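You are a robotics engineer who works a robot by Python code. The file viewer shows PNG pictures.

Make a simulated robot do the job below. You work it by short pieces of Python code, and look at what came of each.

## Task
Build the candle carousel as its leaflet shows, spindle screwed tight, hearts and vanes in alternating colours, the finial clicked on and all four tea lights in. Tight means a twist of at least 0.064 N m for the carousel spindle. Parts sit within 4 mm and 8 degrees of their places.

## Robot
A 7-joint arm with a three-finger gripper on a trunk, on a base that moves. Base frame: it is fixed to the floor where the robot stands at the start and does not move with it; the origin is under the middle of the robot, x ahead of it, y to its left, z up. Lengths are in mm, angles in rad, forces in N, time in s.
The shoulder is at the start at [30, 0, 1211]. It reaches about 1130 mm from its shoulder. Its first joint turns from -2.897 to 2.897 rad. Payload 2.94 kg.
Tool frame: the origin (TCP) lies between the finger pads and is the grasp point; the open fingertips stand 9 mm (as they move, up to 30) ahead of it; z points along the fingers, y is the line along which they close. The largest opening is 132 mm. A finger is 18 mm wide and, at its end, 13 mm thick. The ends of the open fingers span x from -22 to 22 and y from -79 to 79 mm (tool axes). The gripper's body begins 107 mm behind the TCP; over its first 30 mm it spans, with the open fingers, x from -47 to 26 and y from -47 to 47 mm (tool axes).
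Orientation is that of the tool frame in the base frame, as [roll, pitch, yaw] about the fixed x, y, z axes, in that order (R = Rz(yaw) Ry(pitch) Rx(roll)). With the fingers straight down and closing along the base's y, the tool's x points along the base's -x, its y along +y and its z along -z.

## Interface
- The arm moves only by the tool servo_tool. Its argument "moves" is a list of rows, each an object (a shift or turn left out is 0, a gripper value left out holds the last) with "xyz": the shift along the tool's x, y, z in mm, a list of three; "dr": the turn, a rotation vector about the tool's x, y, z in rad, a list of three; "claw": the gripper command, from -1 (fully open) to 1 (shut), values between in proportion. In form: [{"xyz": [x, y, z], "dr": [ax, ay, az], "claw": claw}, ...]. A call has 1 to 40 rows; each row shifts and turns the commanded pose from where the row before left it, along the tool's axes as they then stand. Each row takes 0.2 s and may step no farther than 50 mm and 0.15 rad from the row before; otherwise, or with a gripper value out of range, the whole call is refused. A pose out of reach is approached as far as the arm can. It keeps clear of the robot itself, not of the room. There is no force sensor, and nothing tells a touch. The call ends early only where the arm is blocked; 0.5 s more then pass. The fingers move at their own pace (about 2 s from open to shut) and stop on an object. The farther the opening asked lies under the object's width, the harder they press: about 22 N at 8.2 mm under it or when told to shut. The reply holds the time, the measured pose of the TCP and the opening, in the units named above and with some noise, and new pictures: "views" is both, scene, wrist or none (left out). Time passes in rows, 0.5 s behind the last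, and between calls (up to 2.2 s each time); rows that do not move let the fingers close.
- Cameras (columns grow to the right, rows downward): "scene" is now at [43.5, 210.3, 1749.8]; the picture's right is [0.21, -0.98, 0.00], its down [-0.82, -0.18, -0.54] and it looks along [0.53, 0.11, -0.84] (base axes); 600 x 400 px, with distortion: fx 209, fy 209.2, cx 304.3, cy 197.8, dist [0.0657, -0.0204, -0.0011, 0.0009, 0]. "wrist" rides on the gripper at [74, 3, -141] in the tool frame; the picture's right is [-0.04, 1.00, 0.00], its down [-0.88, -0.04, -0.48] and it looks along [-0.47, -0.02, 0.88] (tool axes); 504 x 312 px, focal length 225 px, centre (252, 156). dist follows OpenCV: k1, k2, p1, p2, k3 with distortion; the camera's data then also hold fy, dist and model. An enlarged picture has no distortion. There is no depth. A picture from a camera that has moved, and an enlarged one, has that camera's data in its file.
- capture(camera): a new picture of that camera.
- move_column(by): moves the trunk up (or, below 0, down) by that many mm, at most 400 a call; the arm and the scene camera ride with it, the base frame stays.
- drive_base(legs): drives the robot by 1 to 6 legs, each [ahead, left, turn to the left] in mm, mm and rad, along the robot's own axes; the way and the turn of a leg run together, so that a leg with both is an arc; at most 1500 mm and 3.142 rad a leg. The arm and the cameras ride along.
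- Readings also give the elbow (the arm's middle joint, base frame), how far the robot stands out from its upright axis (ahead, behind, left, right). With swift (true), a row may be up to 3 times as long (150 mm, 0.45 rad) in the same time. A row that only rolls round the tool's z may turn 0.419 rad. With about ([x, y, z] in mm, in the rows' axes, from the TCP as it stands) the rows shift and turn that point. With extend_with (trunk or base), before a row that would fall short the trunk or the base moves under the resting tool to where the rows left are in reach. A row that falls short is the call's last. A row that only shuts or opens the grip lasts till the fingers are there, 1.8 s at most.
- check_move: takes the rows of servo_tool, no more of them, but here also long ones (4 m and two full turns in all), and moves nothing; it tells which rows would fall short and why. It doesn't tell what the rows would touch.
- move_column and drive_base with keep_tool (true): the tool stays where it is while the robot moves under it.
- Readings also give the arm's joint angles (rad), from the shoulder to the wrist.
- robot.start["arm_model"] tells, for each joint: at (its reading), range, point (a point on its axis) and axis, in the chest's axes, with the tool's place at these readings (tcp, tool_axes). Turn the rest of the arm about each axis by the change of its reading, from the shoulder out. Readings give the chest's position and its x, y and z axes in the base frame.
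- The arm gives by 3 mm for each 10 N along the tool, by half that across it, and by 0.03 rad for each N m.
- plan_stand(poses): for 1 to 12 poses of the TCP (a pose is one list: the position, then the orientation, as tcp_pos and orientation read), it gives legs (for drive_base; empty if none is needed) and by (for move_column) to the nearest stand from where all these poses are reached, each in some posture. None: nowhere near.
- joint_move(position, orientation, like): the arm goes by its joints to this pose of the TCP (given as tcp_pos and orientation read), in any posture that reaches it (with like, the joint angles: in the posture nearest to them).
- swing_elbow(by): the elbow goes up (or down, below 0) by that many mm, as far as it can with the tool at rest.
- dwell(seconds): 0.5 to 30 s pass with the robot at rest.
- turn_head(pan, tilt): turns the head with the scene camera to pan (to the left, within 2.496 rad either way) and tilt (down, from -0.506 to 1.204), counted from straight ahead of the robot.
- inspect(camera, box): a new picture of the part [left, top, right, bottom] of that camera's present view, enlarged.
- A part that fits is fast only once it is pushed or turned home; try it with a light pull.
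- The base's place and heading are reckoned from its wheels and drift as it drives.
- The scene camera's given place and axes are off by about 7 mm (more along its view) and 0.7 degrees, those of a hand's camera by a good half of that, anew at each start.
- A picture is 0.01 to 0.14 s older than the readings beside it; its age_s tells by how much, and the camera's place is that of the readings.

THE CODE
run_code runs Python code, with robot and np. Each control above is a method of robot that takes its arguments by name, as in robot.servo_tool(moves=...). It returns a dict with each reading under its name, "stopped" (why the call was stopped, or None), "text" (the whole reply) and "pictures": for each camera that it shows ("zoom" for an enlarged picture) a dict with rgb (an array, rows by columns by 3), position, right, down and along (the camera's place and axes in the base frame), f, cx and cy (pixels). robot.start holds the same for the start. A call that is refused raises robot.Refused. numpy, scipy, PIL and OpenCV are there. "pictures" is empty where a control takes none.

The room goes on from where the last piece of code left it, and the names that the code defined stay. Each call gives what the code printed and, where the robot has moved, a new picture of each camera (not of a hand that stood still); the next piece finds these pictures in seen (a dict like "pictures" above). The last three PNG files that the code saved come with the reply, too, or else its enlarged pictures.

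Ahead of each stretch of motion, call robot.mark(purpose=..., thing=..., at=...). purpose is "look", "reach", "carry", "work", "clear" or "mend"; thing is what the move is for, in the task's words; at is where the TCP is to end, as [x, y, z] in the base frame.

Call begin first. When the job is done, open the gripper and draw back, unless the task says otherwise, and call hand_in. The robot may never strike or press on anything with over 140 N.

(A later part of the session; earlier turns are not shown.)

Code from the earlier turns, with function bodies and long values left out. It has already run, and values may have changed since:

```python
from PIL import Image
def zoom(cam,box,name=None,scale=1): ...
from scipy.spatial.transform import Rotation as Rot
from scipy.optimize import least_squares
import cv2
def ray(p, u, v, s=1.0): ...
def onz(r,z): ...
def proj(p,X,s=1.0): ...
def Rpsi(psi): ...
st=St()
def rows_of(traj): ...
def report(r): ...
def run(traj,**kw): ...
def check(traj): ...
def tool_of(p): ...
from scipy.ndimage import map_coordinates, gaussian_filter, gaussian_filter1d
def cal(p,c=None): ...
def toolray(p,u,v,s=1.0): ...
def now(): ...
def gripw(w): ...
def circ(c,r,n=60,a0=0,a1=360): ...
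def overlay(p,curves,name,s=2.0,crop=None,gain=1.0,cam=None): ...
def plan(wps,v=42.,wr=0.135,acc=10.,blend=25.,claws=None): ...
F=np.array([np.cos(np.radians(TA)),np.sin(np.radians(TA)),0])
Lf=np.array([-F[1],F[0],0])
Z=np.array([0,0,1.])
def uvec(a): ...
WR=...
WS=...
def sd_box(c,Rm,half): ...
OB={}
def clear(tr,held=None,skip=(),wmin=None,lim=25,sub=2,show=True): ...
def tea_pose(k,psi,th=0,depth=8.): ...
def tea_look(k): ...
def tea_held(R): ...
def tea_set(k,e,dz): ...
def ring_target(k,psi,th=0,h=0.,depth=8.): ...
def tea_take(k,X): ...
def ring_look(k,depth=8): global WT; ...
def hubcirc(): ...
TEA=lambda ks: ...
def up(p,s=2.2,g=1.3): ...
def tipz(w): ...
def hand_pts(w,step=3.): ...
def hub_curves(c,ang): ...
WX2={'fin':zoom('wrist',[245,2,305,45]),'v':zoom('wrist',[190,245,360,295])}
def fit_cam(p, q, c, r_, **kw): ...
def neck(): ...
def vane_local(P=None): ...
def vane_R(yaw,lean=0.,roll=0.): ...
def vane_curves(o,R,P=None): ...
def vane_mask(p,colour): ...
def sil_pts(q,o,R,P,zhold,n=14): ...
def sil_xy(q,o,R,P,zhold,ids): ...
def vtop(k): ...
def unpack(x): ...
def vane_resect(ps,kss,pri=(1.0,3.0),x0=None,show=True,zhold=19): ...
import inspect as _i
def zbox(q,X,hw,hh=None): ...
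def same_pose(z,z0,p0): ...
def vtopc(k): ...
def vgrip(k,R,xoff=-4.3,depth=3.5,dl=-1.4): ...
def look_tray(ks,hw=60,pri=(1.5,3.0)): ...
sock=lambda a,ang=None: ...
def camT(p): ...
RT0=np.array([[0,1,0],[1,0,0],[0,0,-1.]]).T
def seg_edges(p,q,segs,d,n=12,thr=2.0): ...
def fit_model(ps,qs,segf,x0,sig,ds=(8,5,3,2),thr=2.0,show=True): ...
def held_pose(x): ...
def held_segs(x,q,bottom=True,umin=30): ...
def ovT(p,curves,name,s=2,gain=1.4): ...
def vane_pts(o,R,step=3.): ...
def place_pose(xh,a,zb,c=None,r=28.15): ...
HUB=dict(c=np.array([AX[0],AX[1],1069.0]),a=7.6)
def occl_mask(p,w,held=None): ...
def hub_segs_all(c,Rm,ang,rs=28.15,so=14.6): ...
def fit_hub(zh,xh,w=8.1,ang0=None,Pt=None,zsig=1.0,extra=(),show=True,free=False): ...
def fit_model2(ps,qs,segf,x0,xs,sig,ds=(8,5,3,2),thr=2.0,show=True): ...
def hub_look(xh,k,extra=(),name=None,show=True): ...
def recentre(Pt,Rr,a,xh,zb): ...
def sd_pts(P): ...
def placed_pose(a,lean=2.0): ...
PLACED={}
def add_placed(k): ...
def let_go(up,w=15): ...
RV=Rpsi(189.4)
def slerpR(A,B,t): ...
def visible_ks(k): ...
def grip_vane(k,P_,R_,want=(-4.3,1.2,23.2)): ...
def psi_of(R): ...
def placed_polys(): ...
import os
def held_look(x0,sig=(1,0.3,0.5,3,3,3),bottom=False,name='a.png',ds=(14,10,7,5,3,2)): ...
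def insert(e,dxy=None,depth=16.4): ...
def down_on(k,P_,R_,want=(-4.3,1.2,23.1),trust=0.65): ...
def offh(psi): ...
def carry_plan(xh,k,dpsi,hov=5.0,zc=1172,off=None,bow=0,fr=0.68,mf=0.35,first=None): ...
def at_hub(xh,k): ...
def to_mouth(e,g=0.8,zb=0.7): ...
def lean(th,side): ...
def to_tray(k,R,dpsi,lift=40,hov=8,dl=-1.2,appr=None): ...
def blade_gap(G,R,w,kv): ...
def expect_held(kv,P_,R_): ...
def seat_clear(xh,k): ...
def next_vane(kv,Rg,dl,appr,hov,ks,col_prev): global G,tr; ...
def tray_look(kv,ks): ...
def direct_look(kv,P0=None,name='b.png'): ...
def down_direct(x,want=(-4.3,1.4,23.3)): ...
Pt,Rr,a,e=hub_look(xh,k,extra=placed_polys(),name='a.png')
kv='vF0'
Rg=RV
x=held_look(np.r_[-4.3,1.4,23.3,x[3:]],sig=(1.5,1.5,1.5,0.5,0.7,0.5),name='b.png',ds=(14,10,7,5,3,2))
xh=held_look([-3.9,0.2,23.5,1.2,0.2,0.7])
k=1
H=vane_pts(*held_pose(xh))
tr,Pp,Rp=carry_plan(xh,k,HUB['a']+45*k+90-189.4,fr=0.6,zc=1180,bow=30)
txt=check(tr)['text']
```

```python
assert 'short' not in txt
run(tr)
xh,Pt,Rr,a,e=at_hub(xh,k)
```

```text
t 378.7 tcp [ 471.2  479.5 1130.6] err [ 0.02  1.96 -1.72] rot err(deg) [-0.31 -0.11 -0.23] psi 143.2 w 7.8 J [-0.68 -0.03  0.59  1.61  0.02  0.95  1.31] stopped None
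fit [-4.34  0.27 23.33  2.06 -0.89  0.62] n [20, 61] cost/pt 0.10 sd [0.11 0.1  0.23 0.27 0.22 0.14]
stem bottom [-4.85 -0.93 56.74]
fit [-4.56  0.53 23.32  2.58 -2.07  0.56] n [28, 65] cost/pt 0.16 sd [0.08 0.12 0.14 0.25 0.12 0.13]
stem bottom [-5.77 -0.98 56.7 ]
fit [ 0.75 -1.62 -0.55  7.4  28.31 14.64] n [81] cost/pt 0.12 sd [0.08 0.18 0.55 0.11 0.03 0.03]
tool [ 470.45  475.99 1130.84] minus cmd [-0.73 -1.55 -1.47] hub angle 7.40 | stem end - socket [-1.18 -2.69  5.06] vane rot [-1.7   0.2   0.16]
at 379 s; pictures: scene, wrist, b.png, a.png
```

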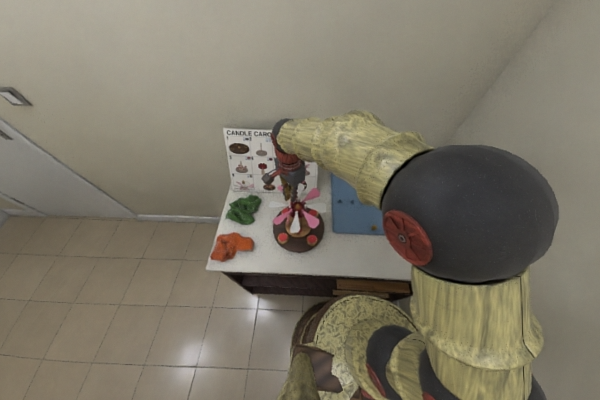

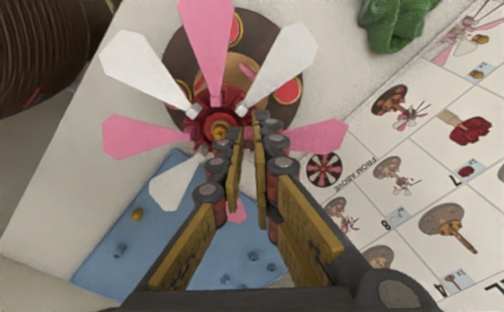

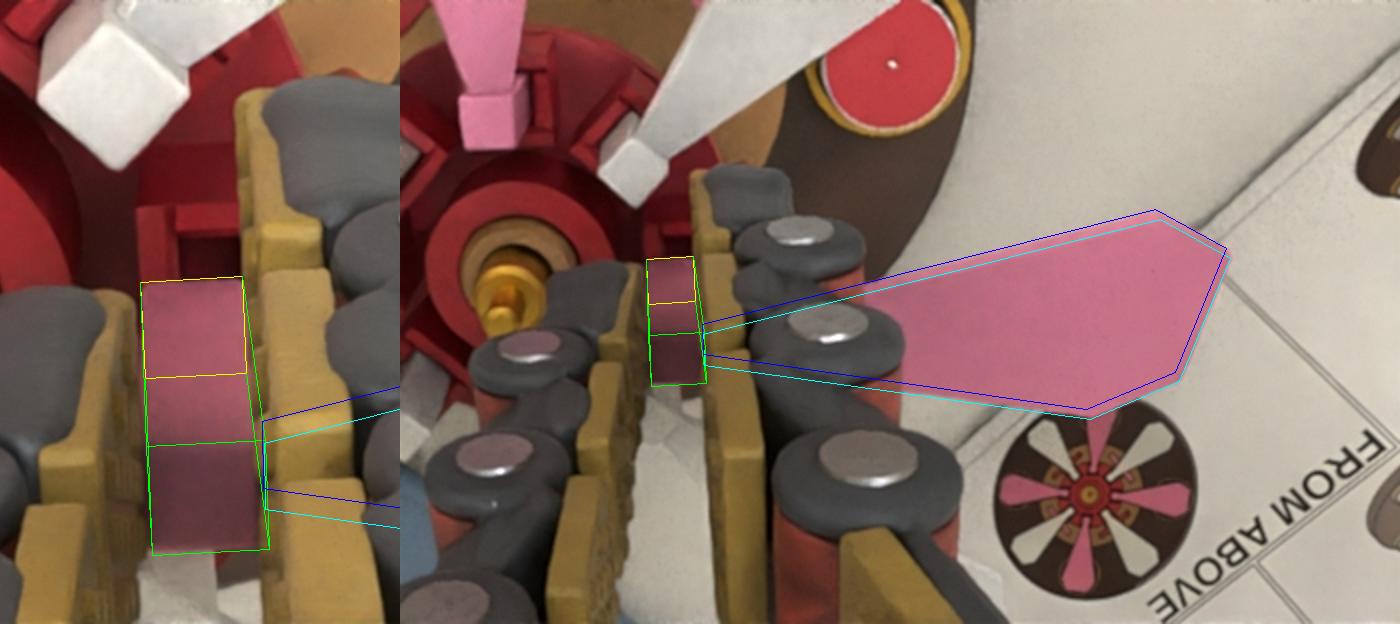

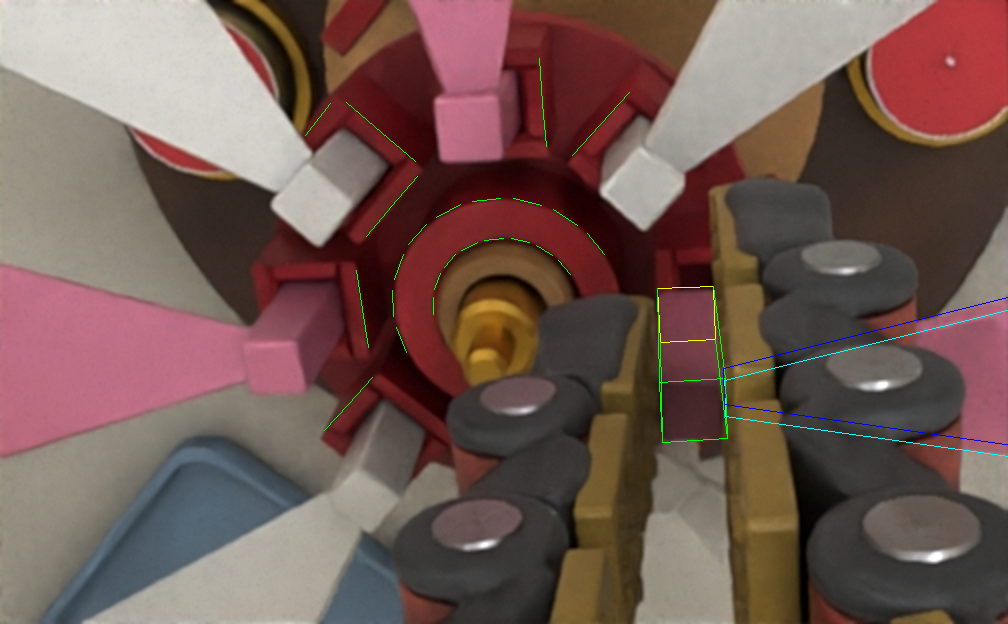

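```python
to_mouth(e,g=0.85,zb=1.0)
Pt,Rr,a,e=hub_look(xh,k,extra=placed_polys())
z1=zoom('wrist',[207,103,291,155],'z.png',2)
```

```text
shift [ 1.    2.28 -4.06]
t 379.8 tcp [ 471.8  482.4 1127.4] err [-0.38  2.58 -0.86] rot err(deg) [-0.31 -0.11 -0.23] psi 143.2 w 7.8 J [-0.68 -0.04  0.62  1.59  0.02  0.95  1.31] stopped None
fit [-0.64 -0.82 -0.26  7.45 28.31 14.64] n [89] cost/pt 0.10 sd [0.08 0.19 0.53 0.09 0.03 0.03]
tool [ 471.36  478.12 1126.59] minus cmd [-0.82 -1.7  -1.67] hub angle 7.45 | stem end - socket [-0.28 -0.68  0.81] vane rot [-1.81  0.22  0.21]
at 380 s; pictures: scene, wrist, z.png
```

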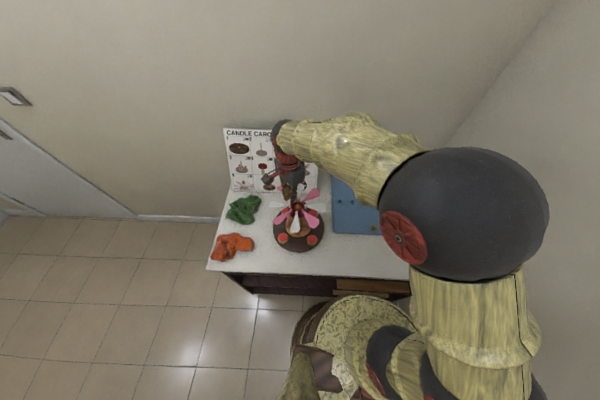

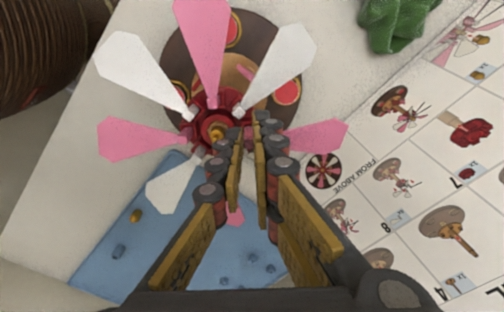

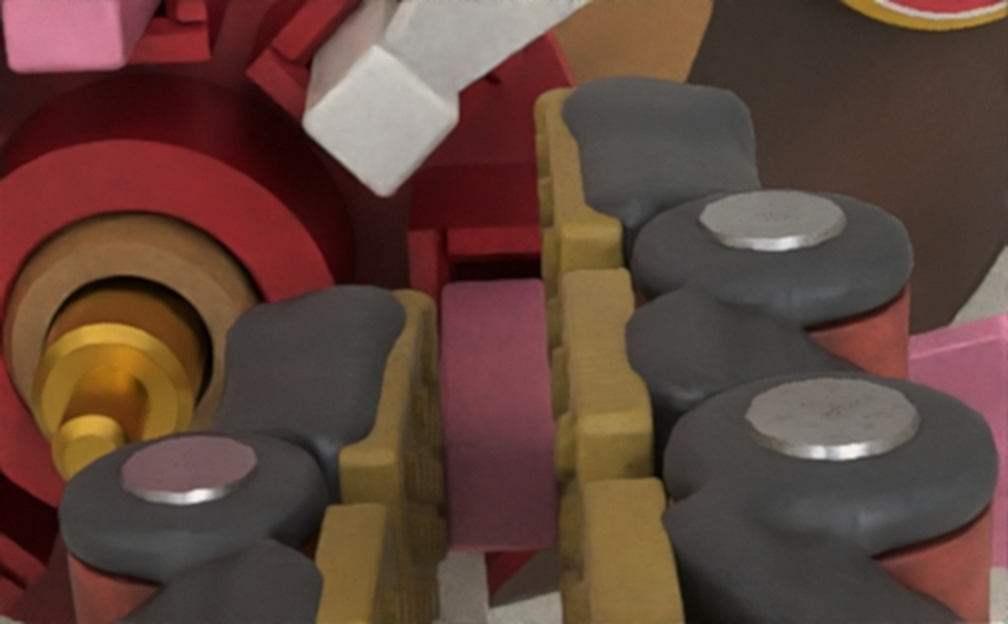

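```python
insert(e,dxy=np.array([0.25,0.7]),depth=16.3)
xa=held_look(xh,sig=(0.5,0.3,0.5,3,3,3),ds=(8,5,3,2),name='b.png')
Pt,Rr,a,e=hub_look(xh,k,extra=placed_polys(),name='a.png')
```

```text
t 381.8 tcp [ 472.9  484.1 1110.5] err [ 0.47  3.58 -0.65] rot err(deg) [-0.31 -0.11 -0.23] psi 143.2 w 7.8 J [-0.68 -0.02  0.63  1.59  0.02  0.92  1.31] stopped None
fit [-4.32  0.19 23.08  2.4  -0.63  0.81] n [20, 58] cost/pt 0.08 sd [0.14 0.11 0.28 0.31 0.22 0.16]
stem bottom [-4.68 -1.22 56.48]
fit [-0.66 -1.88 -0.29  7.87 28.31 14.64] n [77] cost/pt 0.11 sd [0.08 0.19 0.46 0.11 0.03 0.03]
tool [ 471.54  479.44 1110.27] minus cmd [-0.89 -1.08 -0.87] hub angle 7.87 | stem end - socket [  0.06   0.62 -15.51] vane rot [-1.71  0.23 -0.18]
at 382 s; pictures: scene, wrist, b.png, a.png
```

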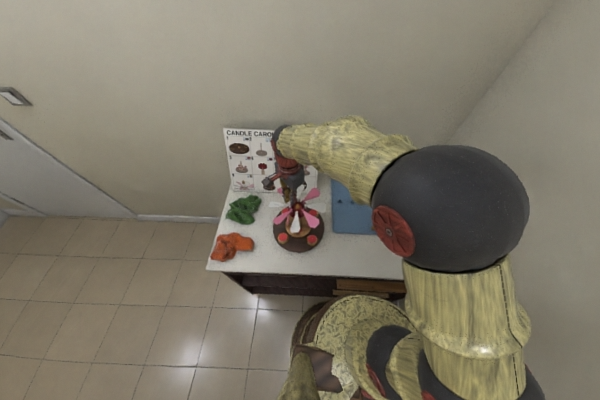

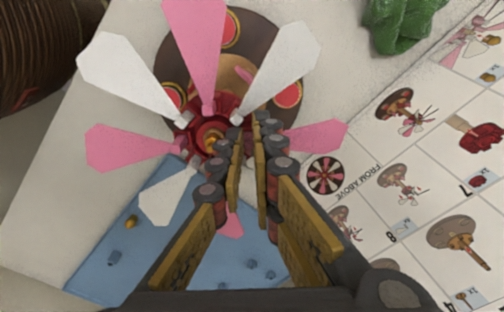

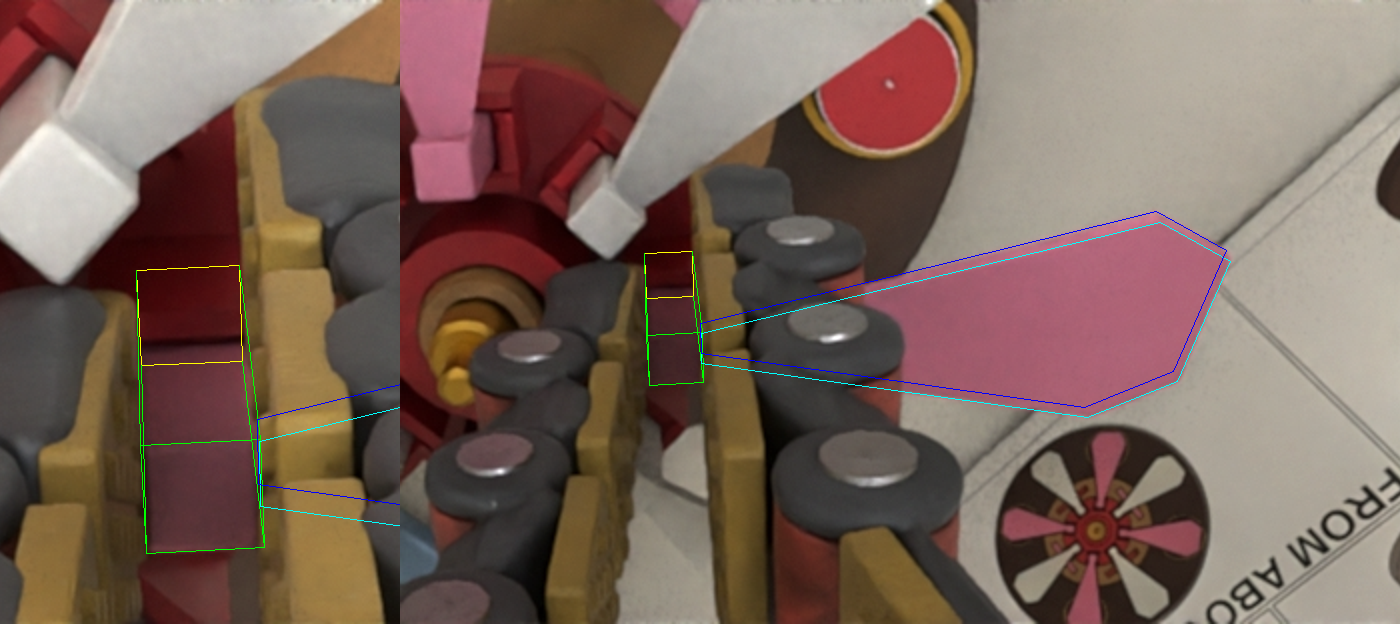

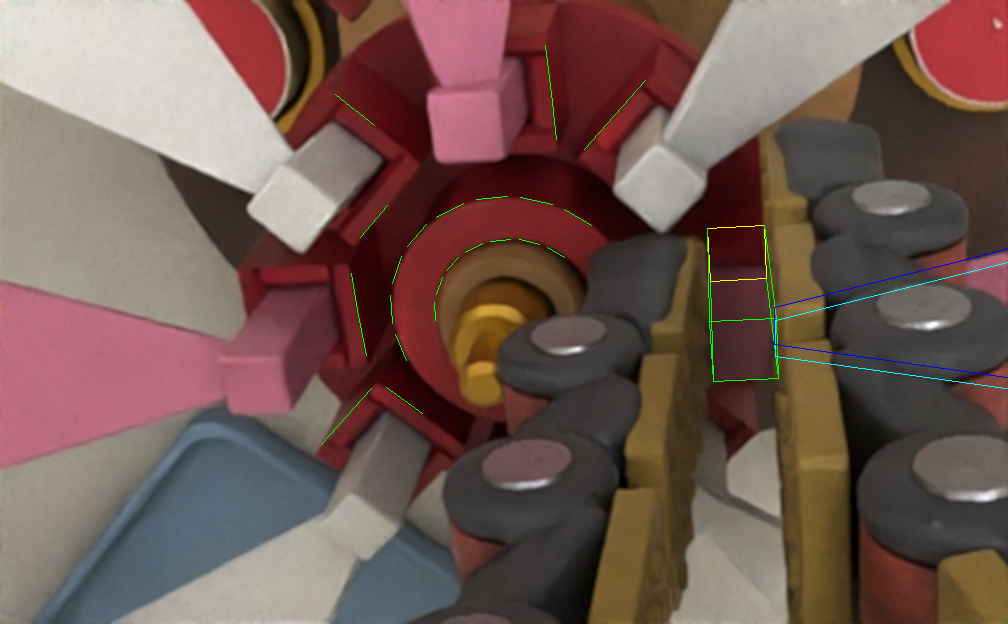

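```python
HUB['a']=a-45*k; add_placed(k)
for kk in list(PLACED): add_placed(kk)
ims=[]
for nm,D in [('WR',WR),('WS',WS),('WX2',WX2)]:
    p=D['fin']; q=cal(p); c=np.array([524.7,123.7,900]); print(nm,q['position'],'dist',np.linalg.norm(q['position']-c),'f',p['f'],'elev',np.degrees(np.arcsin((q['position']-c)[2]/np.linalg.norm(q['position']-c))))
    ims.append(Image.fromarray(np.asarray(p['rgb']).astype(np.uint8)))
W_=sum(i.width for i in ims); im=Image.new('RGB',(W_,max(i.height for i in ims))); x_=0
for i in ims: im.paste(i,(x_,0)); x_+=i.width
im.save('fin.png')
pw=robot.capture(camera='wrist')['pictures']['wrist']; q0=cal(pw)
zf=zoom('wrist',zbox(q0,np.array([526.5,125.7,900]),21),'f2.png',2)
zl=zoom('scene',[228,175,262,196],'l9.png',2)
```

```text
WR [ 679.32   -6.22 1081.99] dist 271.8571343006832 f 1406.4 elev 42.02394425608031
WS [ 669.02   51.77 1082.57] dist 243.58359336295663 f 1278.6 elev 48.548148578961644
WX2 [ 533.26  109.17 1094.97] dist 195.69446483071508 f 1635.4 elev 85.05687243771526
at 382 s; pictures: fin.png, f2.png, l9.png
```

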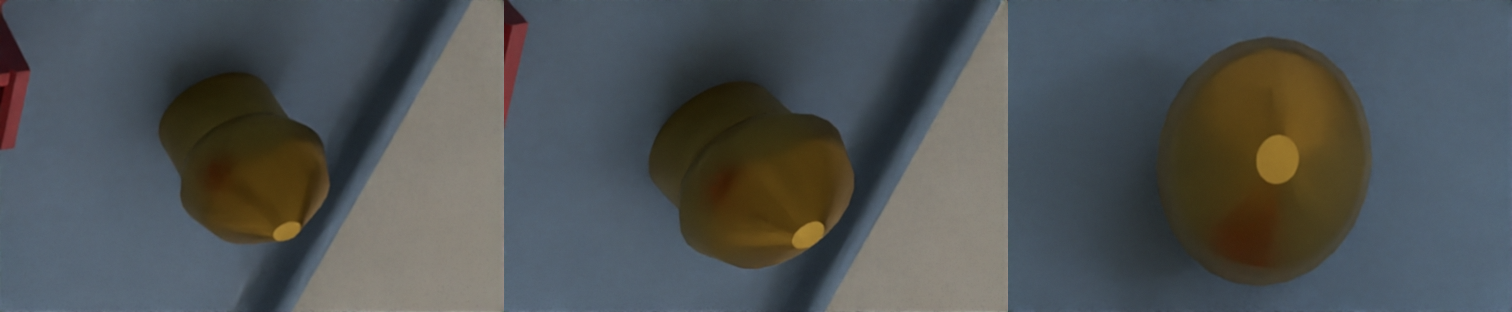

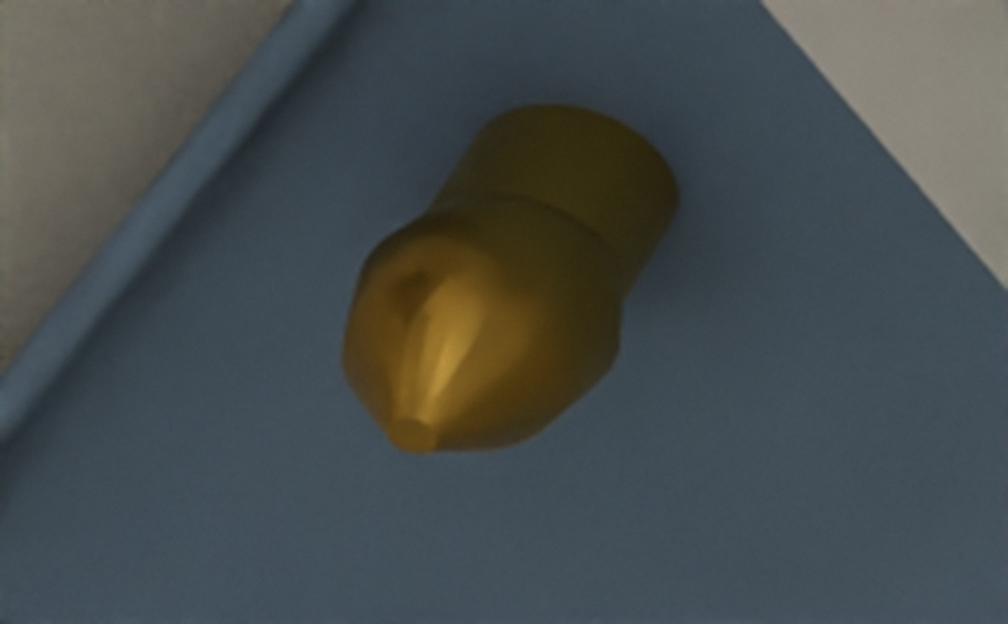

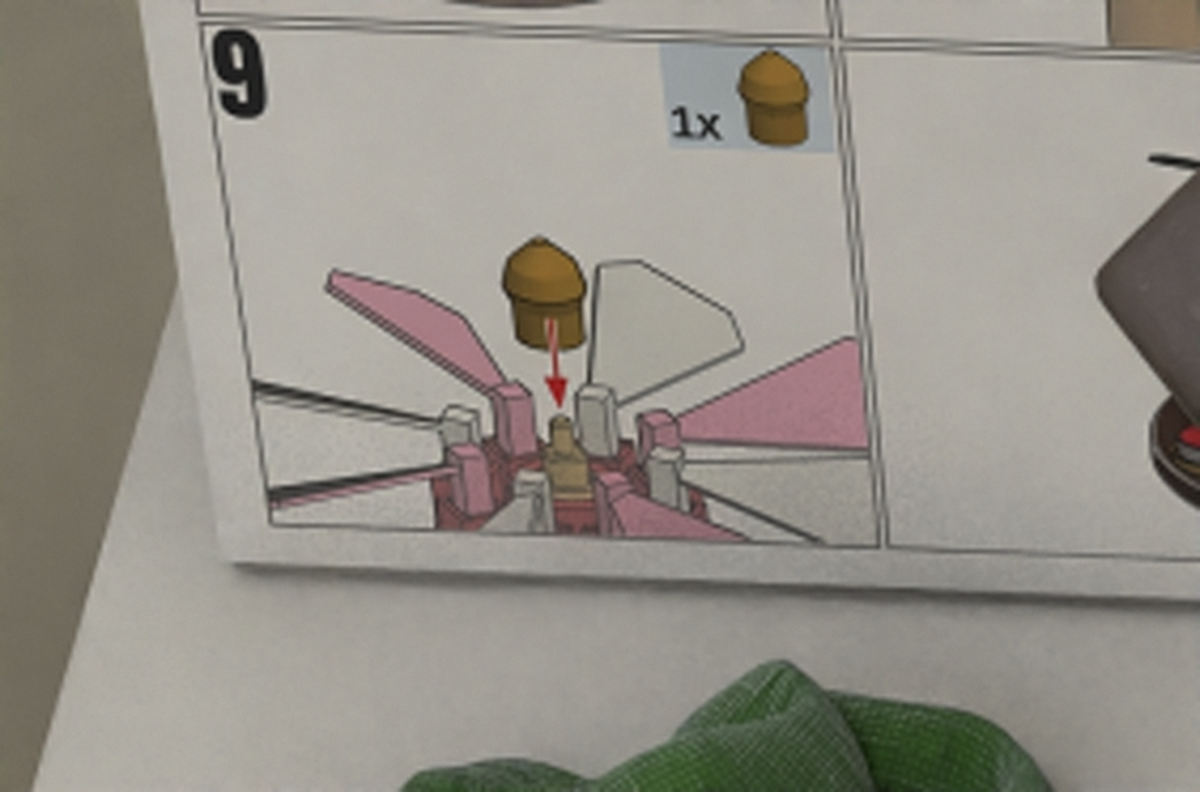

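```python
def brass_sd(p,thr=None):
    im=gaussian_filter(np.asarray(p['rgb']).astype(float),(0.7,0.7,0)); f=(im[...,0]-im[...,2])/(im.sum(2)+20)
    return f
FP=[WR['fin'],WS['fin'],WX2['fin'],zf]
from scipy.ndimage import label, binary_fill_holes
SDS=[];PTS=[]
for p in FP:
    im=gaussian_filter(np.asarray(p['rgb']).astype(float),(0.7,0.7,0)); d=im[...,0]-im[...,2]; f=d/(im.sum(2)+20)
    m=f>-0.0; lab,n=label(binary_fill_holes(m)); c=lab[156,252]; m=(lab==c)
    if m[:,0].any() or m[:,-1].any() or m[-1].any(): print('touches border')
    cs,_=cv2.findContours(m.astype(np.uint8),cv2.RETR_EXTERNAL,cv2.CHAIN_APPROX_NONE); C=max(cs,key=len)[:,0,:].astype(float); PTS.append(C[::6]); print(len(C))
def prof_sd(rr,zz,prof):
    # signed distance in the (r,z) half plane to the profile polygon
    P=np.array(prof); X=np.stack([rr,zz],-1); best=np.full(rr.shape,1e9)
    for A,B in zip(P[:-1],P[1:]):
        t=np.clip(((X-A)@(B-A))/((B-A)@(B-A)+1e-9),0,1); best=np.minimum(best,np.linalg.norm(X-A-t[...,None]*(B-A),axis=-1))
    ins=(zz>P[0,1])&(zz<P[-1,1])&(rr<np.interp(zz,P[1:-1,1]+np.arange(len(P)-2)*1e-6,P[1:-1,0]))
    return np.where(ins,-best,best)
def prof_of(x): 
    r0,h1,r1,h2,r2,h3,r3,H=x; return [(0,0),(r0,0),(r0,h1),(r1,h2),(r2,h3),(r3,H),(0,H)]
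def ray_gap(q,C,base,Rm,prof):
    D=q['along']+np.outer((C[:,0]-q['cx'])/q['f'],q['right'])+np.outer((C[:,1]-q['cy'])/q['f'],q['down']); D/=np.linalg.norm(D,axis=1)[:,None]
    o=Rm.T@(q['position']-base); D=D@Rm; t0=(np.array([0,0,15.])-o)@D.T; T=t0[:,None]+np.linspace(-22,22,177)[None]
    X=o+T[...,None]*D[:,None,:]; return prof_sd(np.hypot(X[...,0],X[...,1]),X[...,2],prof).min(1)
def f(x):
    out=[]
    for i,(p,C) in enumerate(zip(FP,PTS)):
        q=cal(p); base=np.r_[x[:2],886.]+x[10+3*i:13+3*i]+(np.array([1.5,2.5,0]) if i==3 else 0)
        out.append(ray_gap(q,C,base,np.eye(3),prof_of(x[2:10]))/0.15)
    e=np.concatenate(out); return np.r_[np.sign(e)*np.sqrt(np.log1p(e*e)),x[10:]/0.4,(x[2:10]-xp)/3]
xp=np.array([9,12,11.3,16,8.5,22.5,2.2,28.])
s=least_squares(f,np.r_[524.7,123.7,xp,np.zeros(12)]); print(s.x,s.cost/len(s.fun)); FINX=s.x
def fin_curves(base,Rm,prof): return [(circ(np.array([0,0,z]),r_)@Rm.T+base,'lime') for r_,z in prof[1:-1]]
ims=[]
for i,p in enumerate(FP):
    base=np.r_[FINX[:2],886.]+FINX[10+3*i:13+3*i]+(np.array([1.5,2.5,0]) if i==3 else 0)
    overlay(p,fin_curves(base,np.eye(3),prof_of(FINX[2:10])),'_t.png',s=1.5,gain=1.8); ims.append(Image.open('_t.png').copy())
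os.remove('_t.png'); im=Image.new('RGB',(1512,936))
for i,I in enumerate(ims): im.paste(I,(756*(i%2),468*(i//2)))
im.save('fin.png')
```

```text
480
541
655
472
[523.88 123.94   8.89  17.4   10.9   16.03   8.94  23.22   2.04  30.38   0.    -0.45   0.14   0.83  -0.44  -0.77  -0.56   0.73   0.2   -0.27   0.16  -0.52] 0.08259878909052253
at 382 s; pictures: fin.png
```

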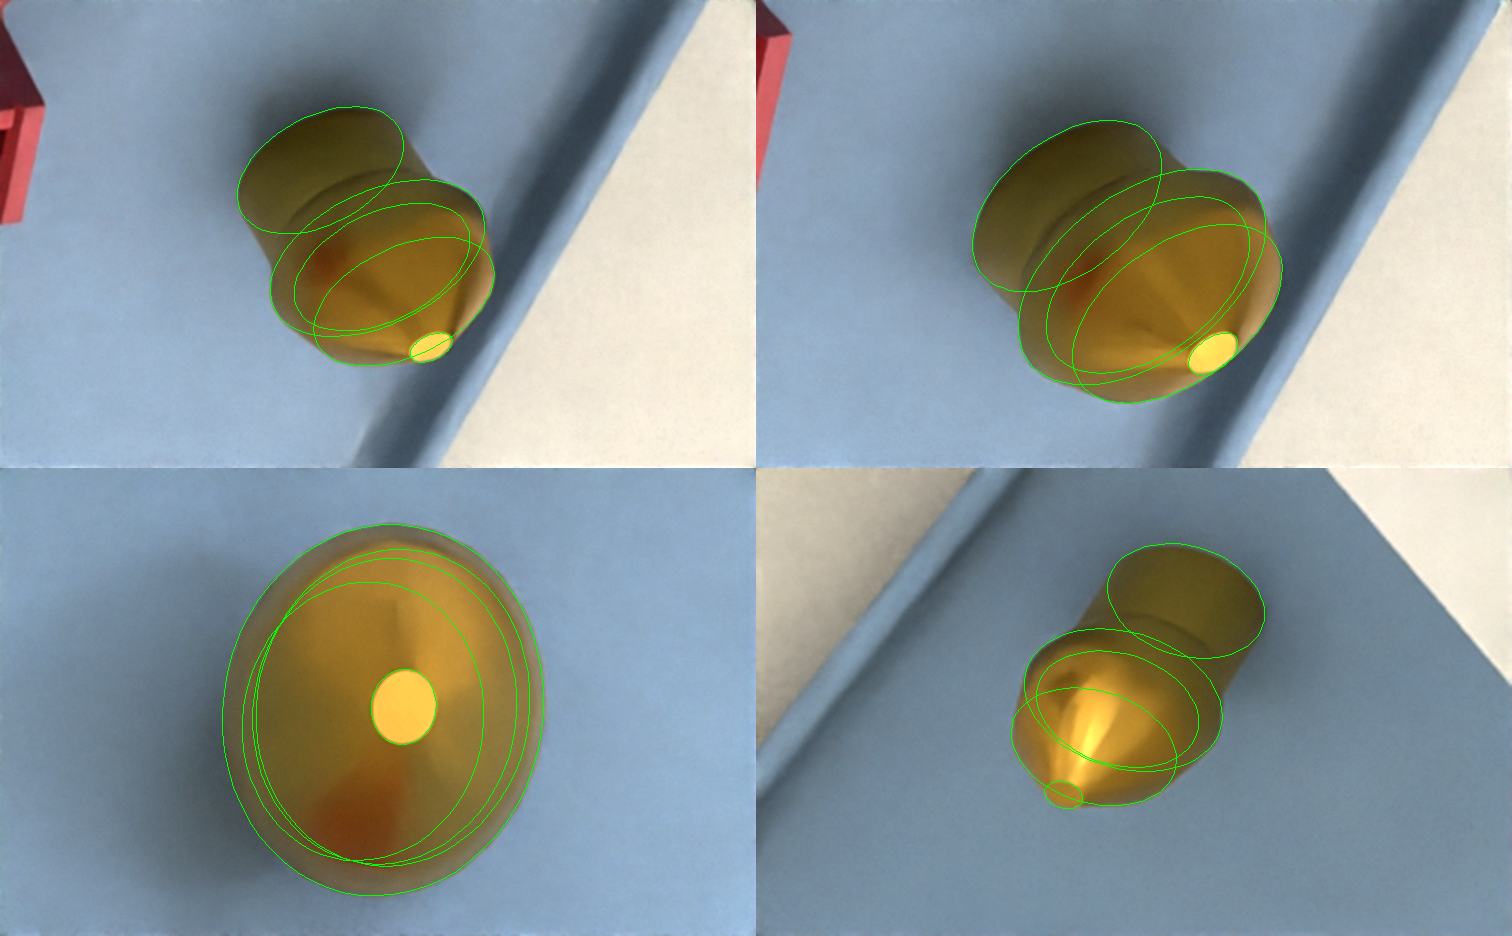

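```python
FINP=[(0,0),(9,0),(9,12),(11,16),(9,23),(2,30),(0,30)]
FIN=np.array([523.9,123.9,886.0])
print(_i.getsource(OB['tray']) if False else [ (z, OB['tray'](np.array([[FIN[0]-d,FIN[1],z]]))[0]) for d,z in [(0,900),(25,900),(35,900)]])
# rim lines drawn for a few heights and offsets
pwF=robot.capture(camera='wrist')['pictures']['wrist']
for nm,p in [('WR',WR['fin']),('WS',WS['fin'])]:
    q=cal(p)
    # outer silhouette of the rim (tray/table boundary) and the dark inner foot line, picked in the pictures
    pts={'WR':[(470,0),(296,311)],'WS':[(503,3),(322,311)]}[nm]
    for z in (886,890,894):
        X=[onz(ray(q,u,v),z) for u,v in pts]; print(nm,z,[round(float((x-FIN)@F),1) for x in X])
q=cal(pwF); zr=zoom('wrist',zbox(q,FIN+np.array([-10,2,5]),42),'rim.png',2); q=cal(zr)
cur=[(np.array([FIN+np.array([1.5,2.5,0])+F*d+Lf*l+Z*h for l in (-40,40)]),col) for d,h,col in [(-25,0,'lime'),(-30,0,'yellow'),(-35,0,'cyan')]]
overlay(zr,cur,'rim.png',s=2,gain=1.5)
```

```text
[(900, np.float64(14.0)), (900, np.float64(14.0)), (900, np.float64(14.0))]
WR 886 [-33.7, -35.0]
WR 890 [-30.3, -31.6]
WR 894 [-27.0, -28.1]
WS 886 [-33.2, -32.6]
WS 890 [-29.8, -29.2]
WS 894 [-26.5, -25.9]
at 382 s; pictures: rim.png
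```

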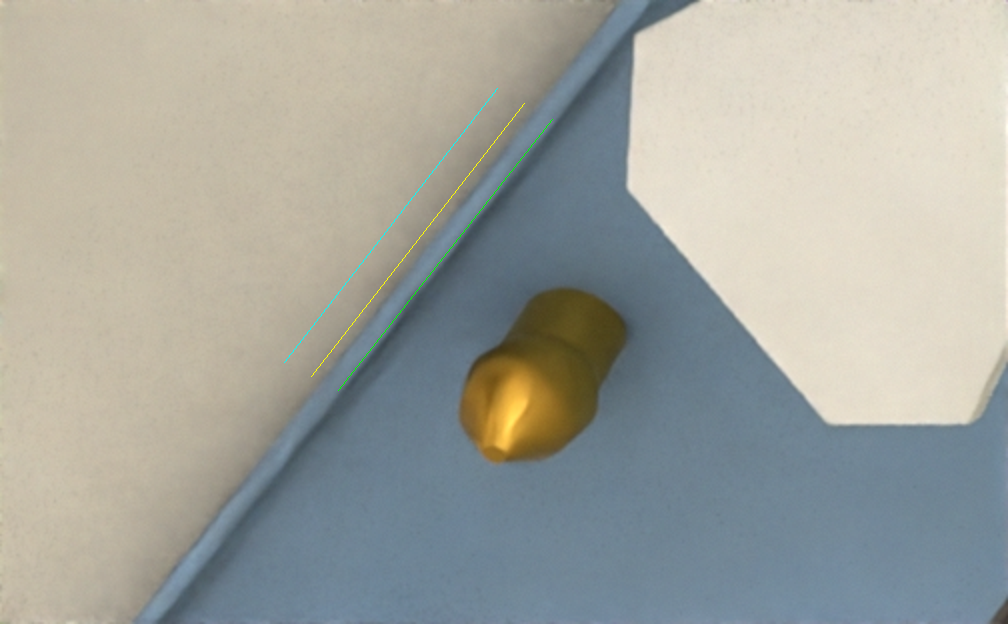

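```python
RF=Rpsi(183.0); ZB=38.2   # finial's base along the tool z
GF=FIN-RF@np.array([0,0.375,ZB]); print(GF)
OFFF=np.array([0.5,0.3,-0.5])
def fin_plan():
    top=st.p+Z*42; Gc=GF-OFFF
    return plan([(top,st.R,15,20),(np.r_[top[:2]*0.25+Gc[:2]*0.75,top[2]+2],slerpR(st.R,RF,0.6),36),(Gc+Z*85,RF,36),(Gc+Z*25,RF,36,18)],blend=[20,80,35],acc=10)
w0=st.w; st.w=15; tr=fin_plan(); c=clear(tr,lim=40); txt=check(tr)['text']; st.w=w0
print([(round(t[0][2]),t[2]) for t in tr])
assert 'short' not in txt and all(v[0]>10 for n,v in c.items() if v[1]>0 and n!='fin')
robot.mark(purpose='clear',thing='pink vane',at=[float(v) for v in st.p+Z*42])
let_go(0.6)
tr=fin_plan()
robot.mark(purpose='reach',thing='finial',at=[float(v) for v in GF])
run(tr)
zs=zoom('scene',[255,180,345,250],'s.png',2)
zf=zoom('wrist',[207,85,291,137],'zf.png',2)
```

```text
[523.92 123.53 924.2 ]
rows 21 clearance {'pv2': (1.3, 0), 'pv1': (2.1, 0), 'tube': (6.1, 0), 'fin': (9.5, 20), 'pv0': (11.1, 0), 'pv3': (12.9, 0), 'hubp': (14.9, 0), 'pv7': (22.5, 0), 'pv4': (26.1, 0), 'pv6': (29.7, 0), 'pv5': (30.1, 0), 'tray': (34.6, 20)}
every row is in reach
[(1116, 15), (1130, 15), (1144, 15), (1152, 15), (1153, 36), (1154, 36), (1154, 36), (1154, 36), (1154, 36), (1154, 36), (1147, 36), (1132, 36), (1108, 36), (1076, 36), (1045, 36), (1020, 36), (1003, 36), (986, 36), (968, 36), (954, 36), (950, 36)]
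t 382.7 tcp [ 474.3  482.6 1111.2] err [ 1.87  2.08 -0.55] rot err(deg) [-0.34  0.05 -0.22] psi 143.2 w 15.3 J [-0.68 -0.02  0.63  1.59  0.02  0.93  1.31] stopped None
t 387.3 tcp [523.4 126.2 950.5] err [-0.02  2.97  0.8 ] rot err(deg) [-0.26 -0.07 -0.27] psi -177.3 w 36.0 J [ 0.05  0.02  0.83  1.74 -0.    0.55 -0.1 ] stopped None
at 387 s; pictures: scene, wrist, s.png, zf.png
```

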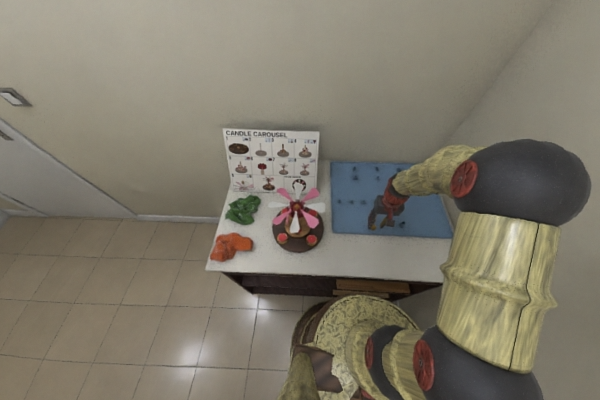

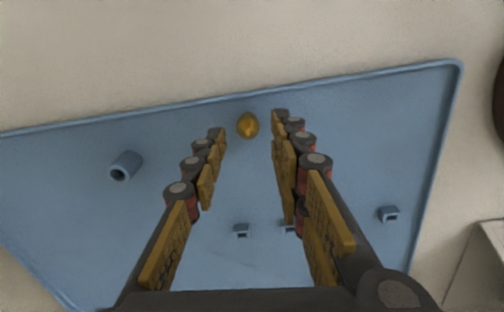

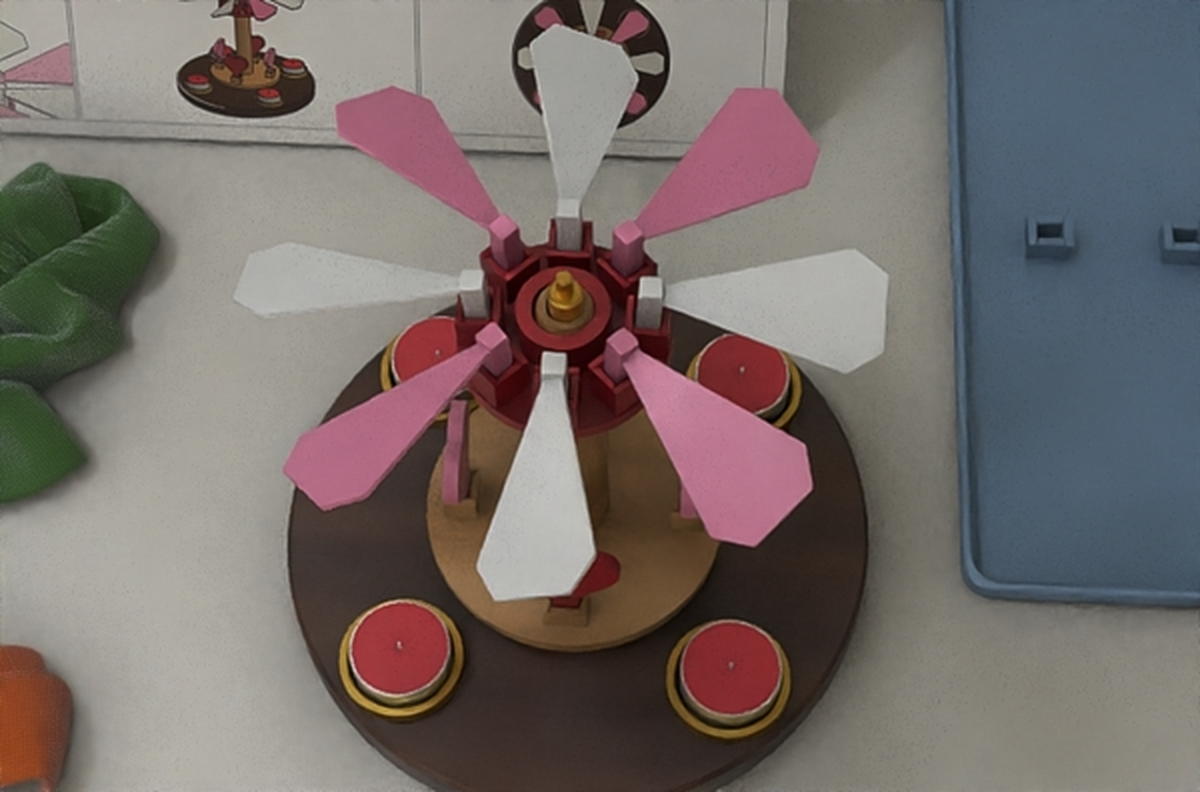

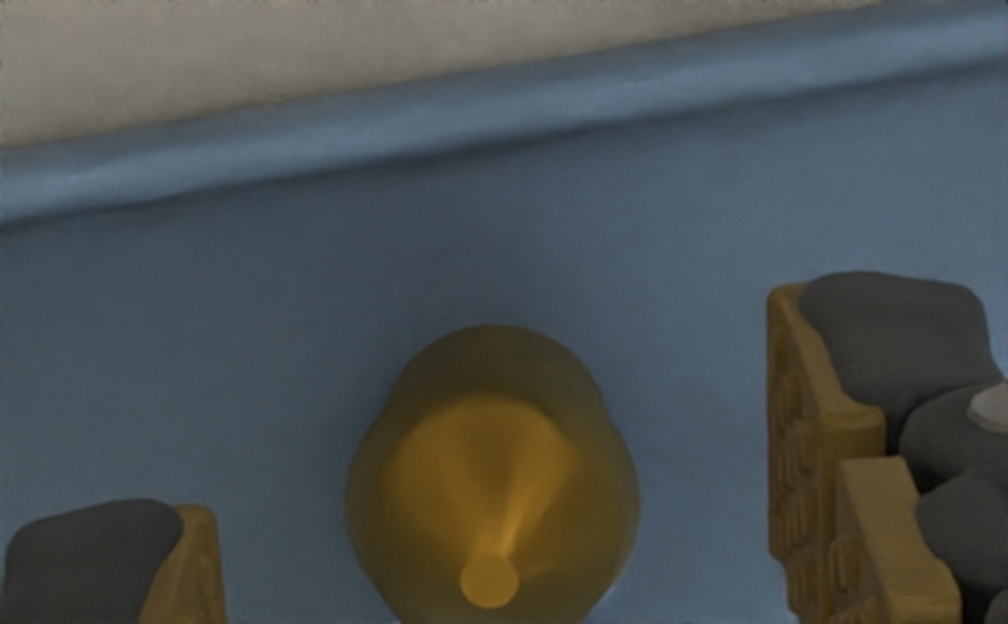

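```python
zf=zoom('wrist',[207,103,291,155])
def fin_outline(p,seed):
    im=gaussian_filter(np.asarray(p['rgb']).astype(float),(0.7,0.7,0)); f=(im[...,0]-im[...,2])/(im.sum(2)+20)
    lab,n=label(binary_fill_holes(f>0.0)); m=lab==lab[int(seed[1]),int(seed[0])]
    cs,_=cv2.findContours(m.astype(np.uint8),cv2.RETR_EXTERNAL,cv2.CHAIN_APPROX_NONE); return max(cs,key=len)[:,0,:].astype(float)[::4]
def fin_in_tool(zf,zprior,zs=0.6):
    q=camT(zf); Pr,Rr=tool_of(zf); Rm=Rr.T
    C=fin_outline(zf,proj(q,np.array([0,0,zprior-16.])))
    def f(x):
        e=ray_gap(q,C,x,Rm,FINP)/0.15; return np.r_[np.sign(e)*np.sqrt(np.log1p(e*e))*0.5,(x[2]-zprior)/zs]
    s=least_squares(f,[0,0,zprior]); print('finial base in tool',s.x,'cost/pt %.2f'%(s.cost/len(s.fun))); return s.x,Rm
zz=np.mean([now()[0][2] for _ in range(3)]); print(zz,st.last['tcp_pos'],st.p)
xf,Rm=fin_in_tool(zf,950.1-886)
ovT(zf,fin_curves(xf,Rm,FINP),'a.png')
```

```text
950.4982361569727 [523.4, 126.2, 950.5] [523.42 123.23 949.7 ]
finial base in tool [ 0.18 -0.7  65.31] cost/pt 0.06
at 387 s; pictures: a.png
```

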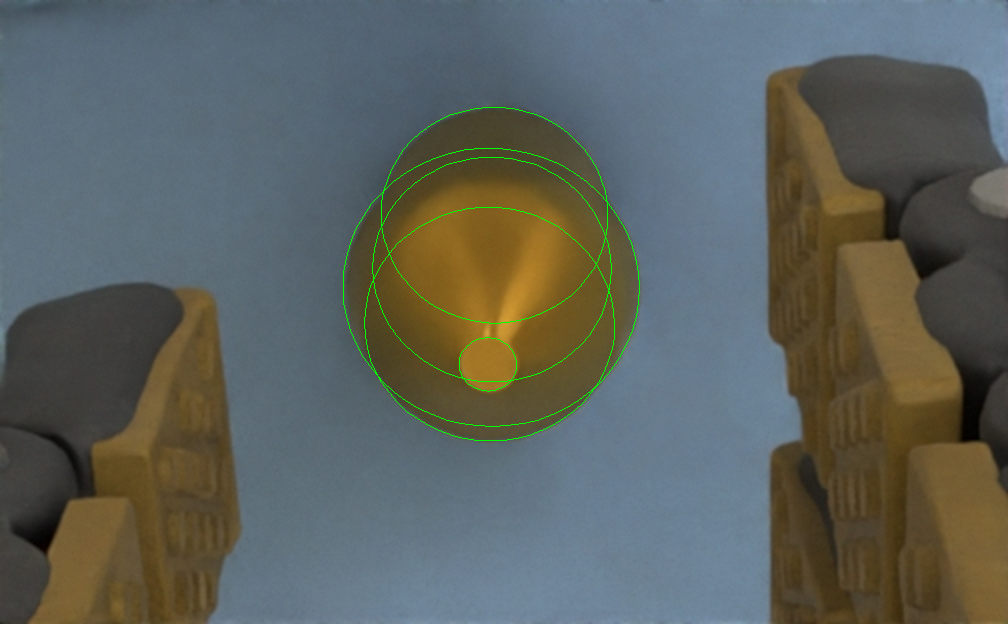

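```python
d=st.R@np.array([0.35,-1.0,26.4]); dl=d.copy(); dl[2]*=0.4
tr=plan([(st.p+dl,st.R,36,9),(st.p+d,st.R,36,7)],acc=5,blend=4)
r=robot.servo_tool(moves=rows_of(tr)+[{'claw':1.0}]); st.p=tr[-1][0].copy(); st.w=0; st.last=r; report(r)
zf=zoom('wrist',[207,106,291,158],'zf.png',2)
ovT(zf,fin_curves(np.array([0,0.375,38.2]),RT0,FINP),'a.png')
```

```text
t 389.8 tcp [523.  125.9 924.3] err [-0.12  3.69  1.  ] rot err(deg) [-0.27  0.04 -0.27] psi -177.3 w 21.0 J [ 0.05  0.06  0.86  1.72 -0.01  0.5  -0.1 ] stopped None
at 390 s; pictures: scene, wrist, zf.png, a.png
```

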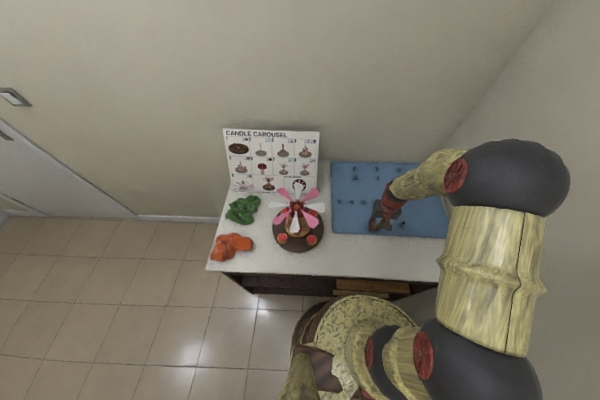

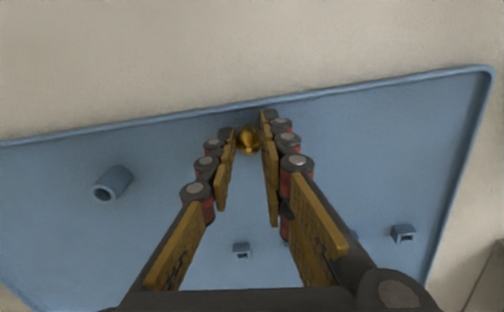

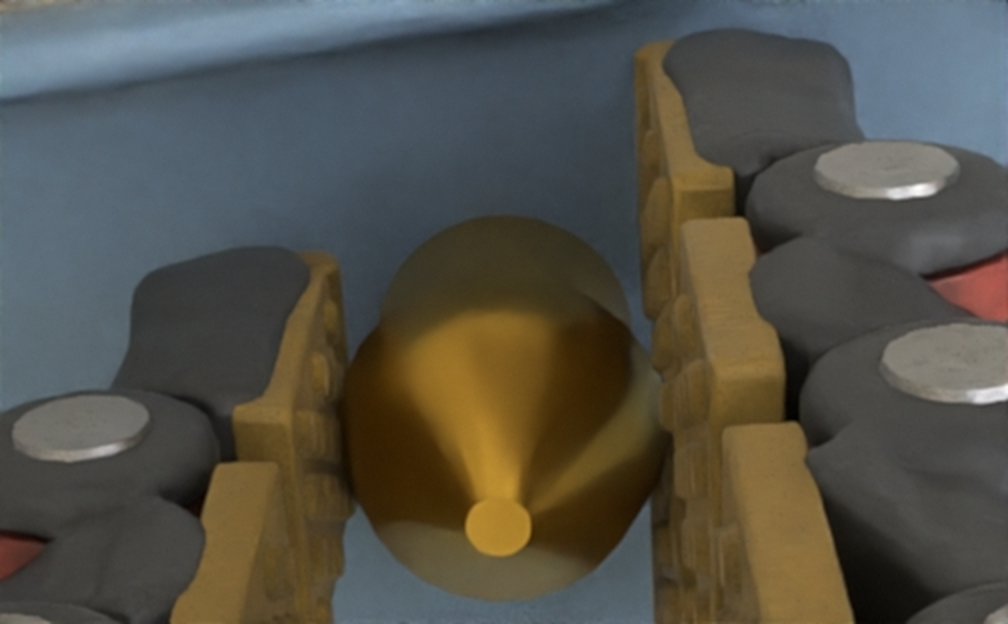

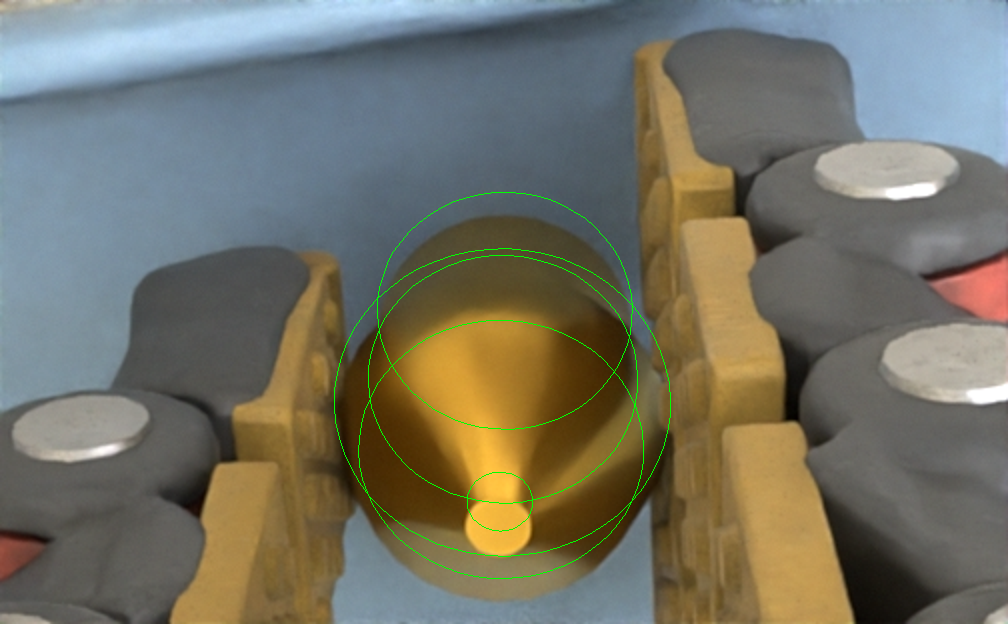

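```python
def fin_pose(x):
    R=Rot.from_rotvec(np.radians([x[3],x[4],0])).as_matrix()@RT0; return np.array(x[:3]),R
def fin_segs(x,q,far=True):
    o,R=fin_pose(x); S=[]
    def arc(r_,z,a0,a1,st_=12):
        for t in np.arange(a0,a1,st_): S.append((o+R@(r_*uvec(t)+Z*z),o+R@(r_*uvec(t+st_*0.8)+Z*z)))
    # finial frame: x = tool y, y = tool x
    arc(8.9,0,25,155); arc(2.04,30.3,0,360,40)
    if far: arc(8.94,23.2,225,315)
    return S
zf=zoom('wrist',[207,109,291,161])
xF=fit_model([zf],[camT(zf)],fin_segs,[-1.7,0.4,38.2,0,0],[2,1,0.5,2,2],ds=(10,6,4,2),thr=1.0)
o,R=fin_pose(xF); ovT(zf,fin_curves(o,R,FINP),'a.png')
# distance from the rim's foot line before and after the grip
def tool_ray_box(u,v,box):
    s=(box[2]-box[0])/1008; return toolray(seen['wrist'],box[0]+u*s,box[1]+v*s)
for (u,v),box,zb,xb_ in [((504,150),[207,85,291,137],64.4,0.5),((504,24),[207,106,291,158],38.2,xF[0])]:
    o_,d_=tool_ray_box(u,v,box); X=o_+d_*(zb-o_[2])/d_[2]; print(X,X[0]-xb_)
```

```text
fit [-1.4   0.28 37.87 -0.16 -0.02] n [56] cost/pt 0.04 sd [0.11 0.05 0.3  0.11 0.14]
[22.73  1.29 64.4 ] 22.225240109226455
[20.77  1.45 38.2 ] 22.173199222100315
at 390 s; pictures: a.png
```

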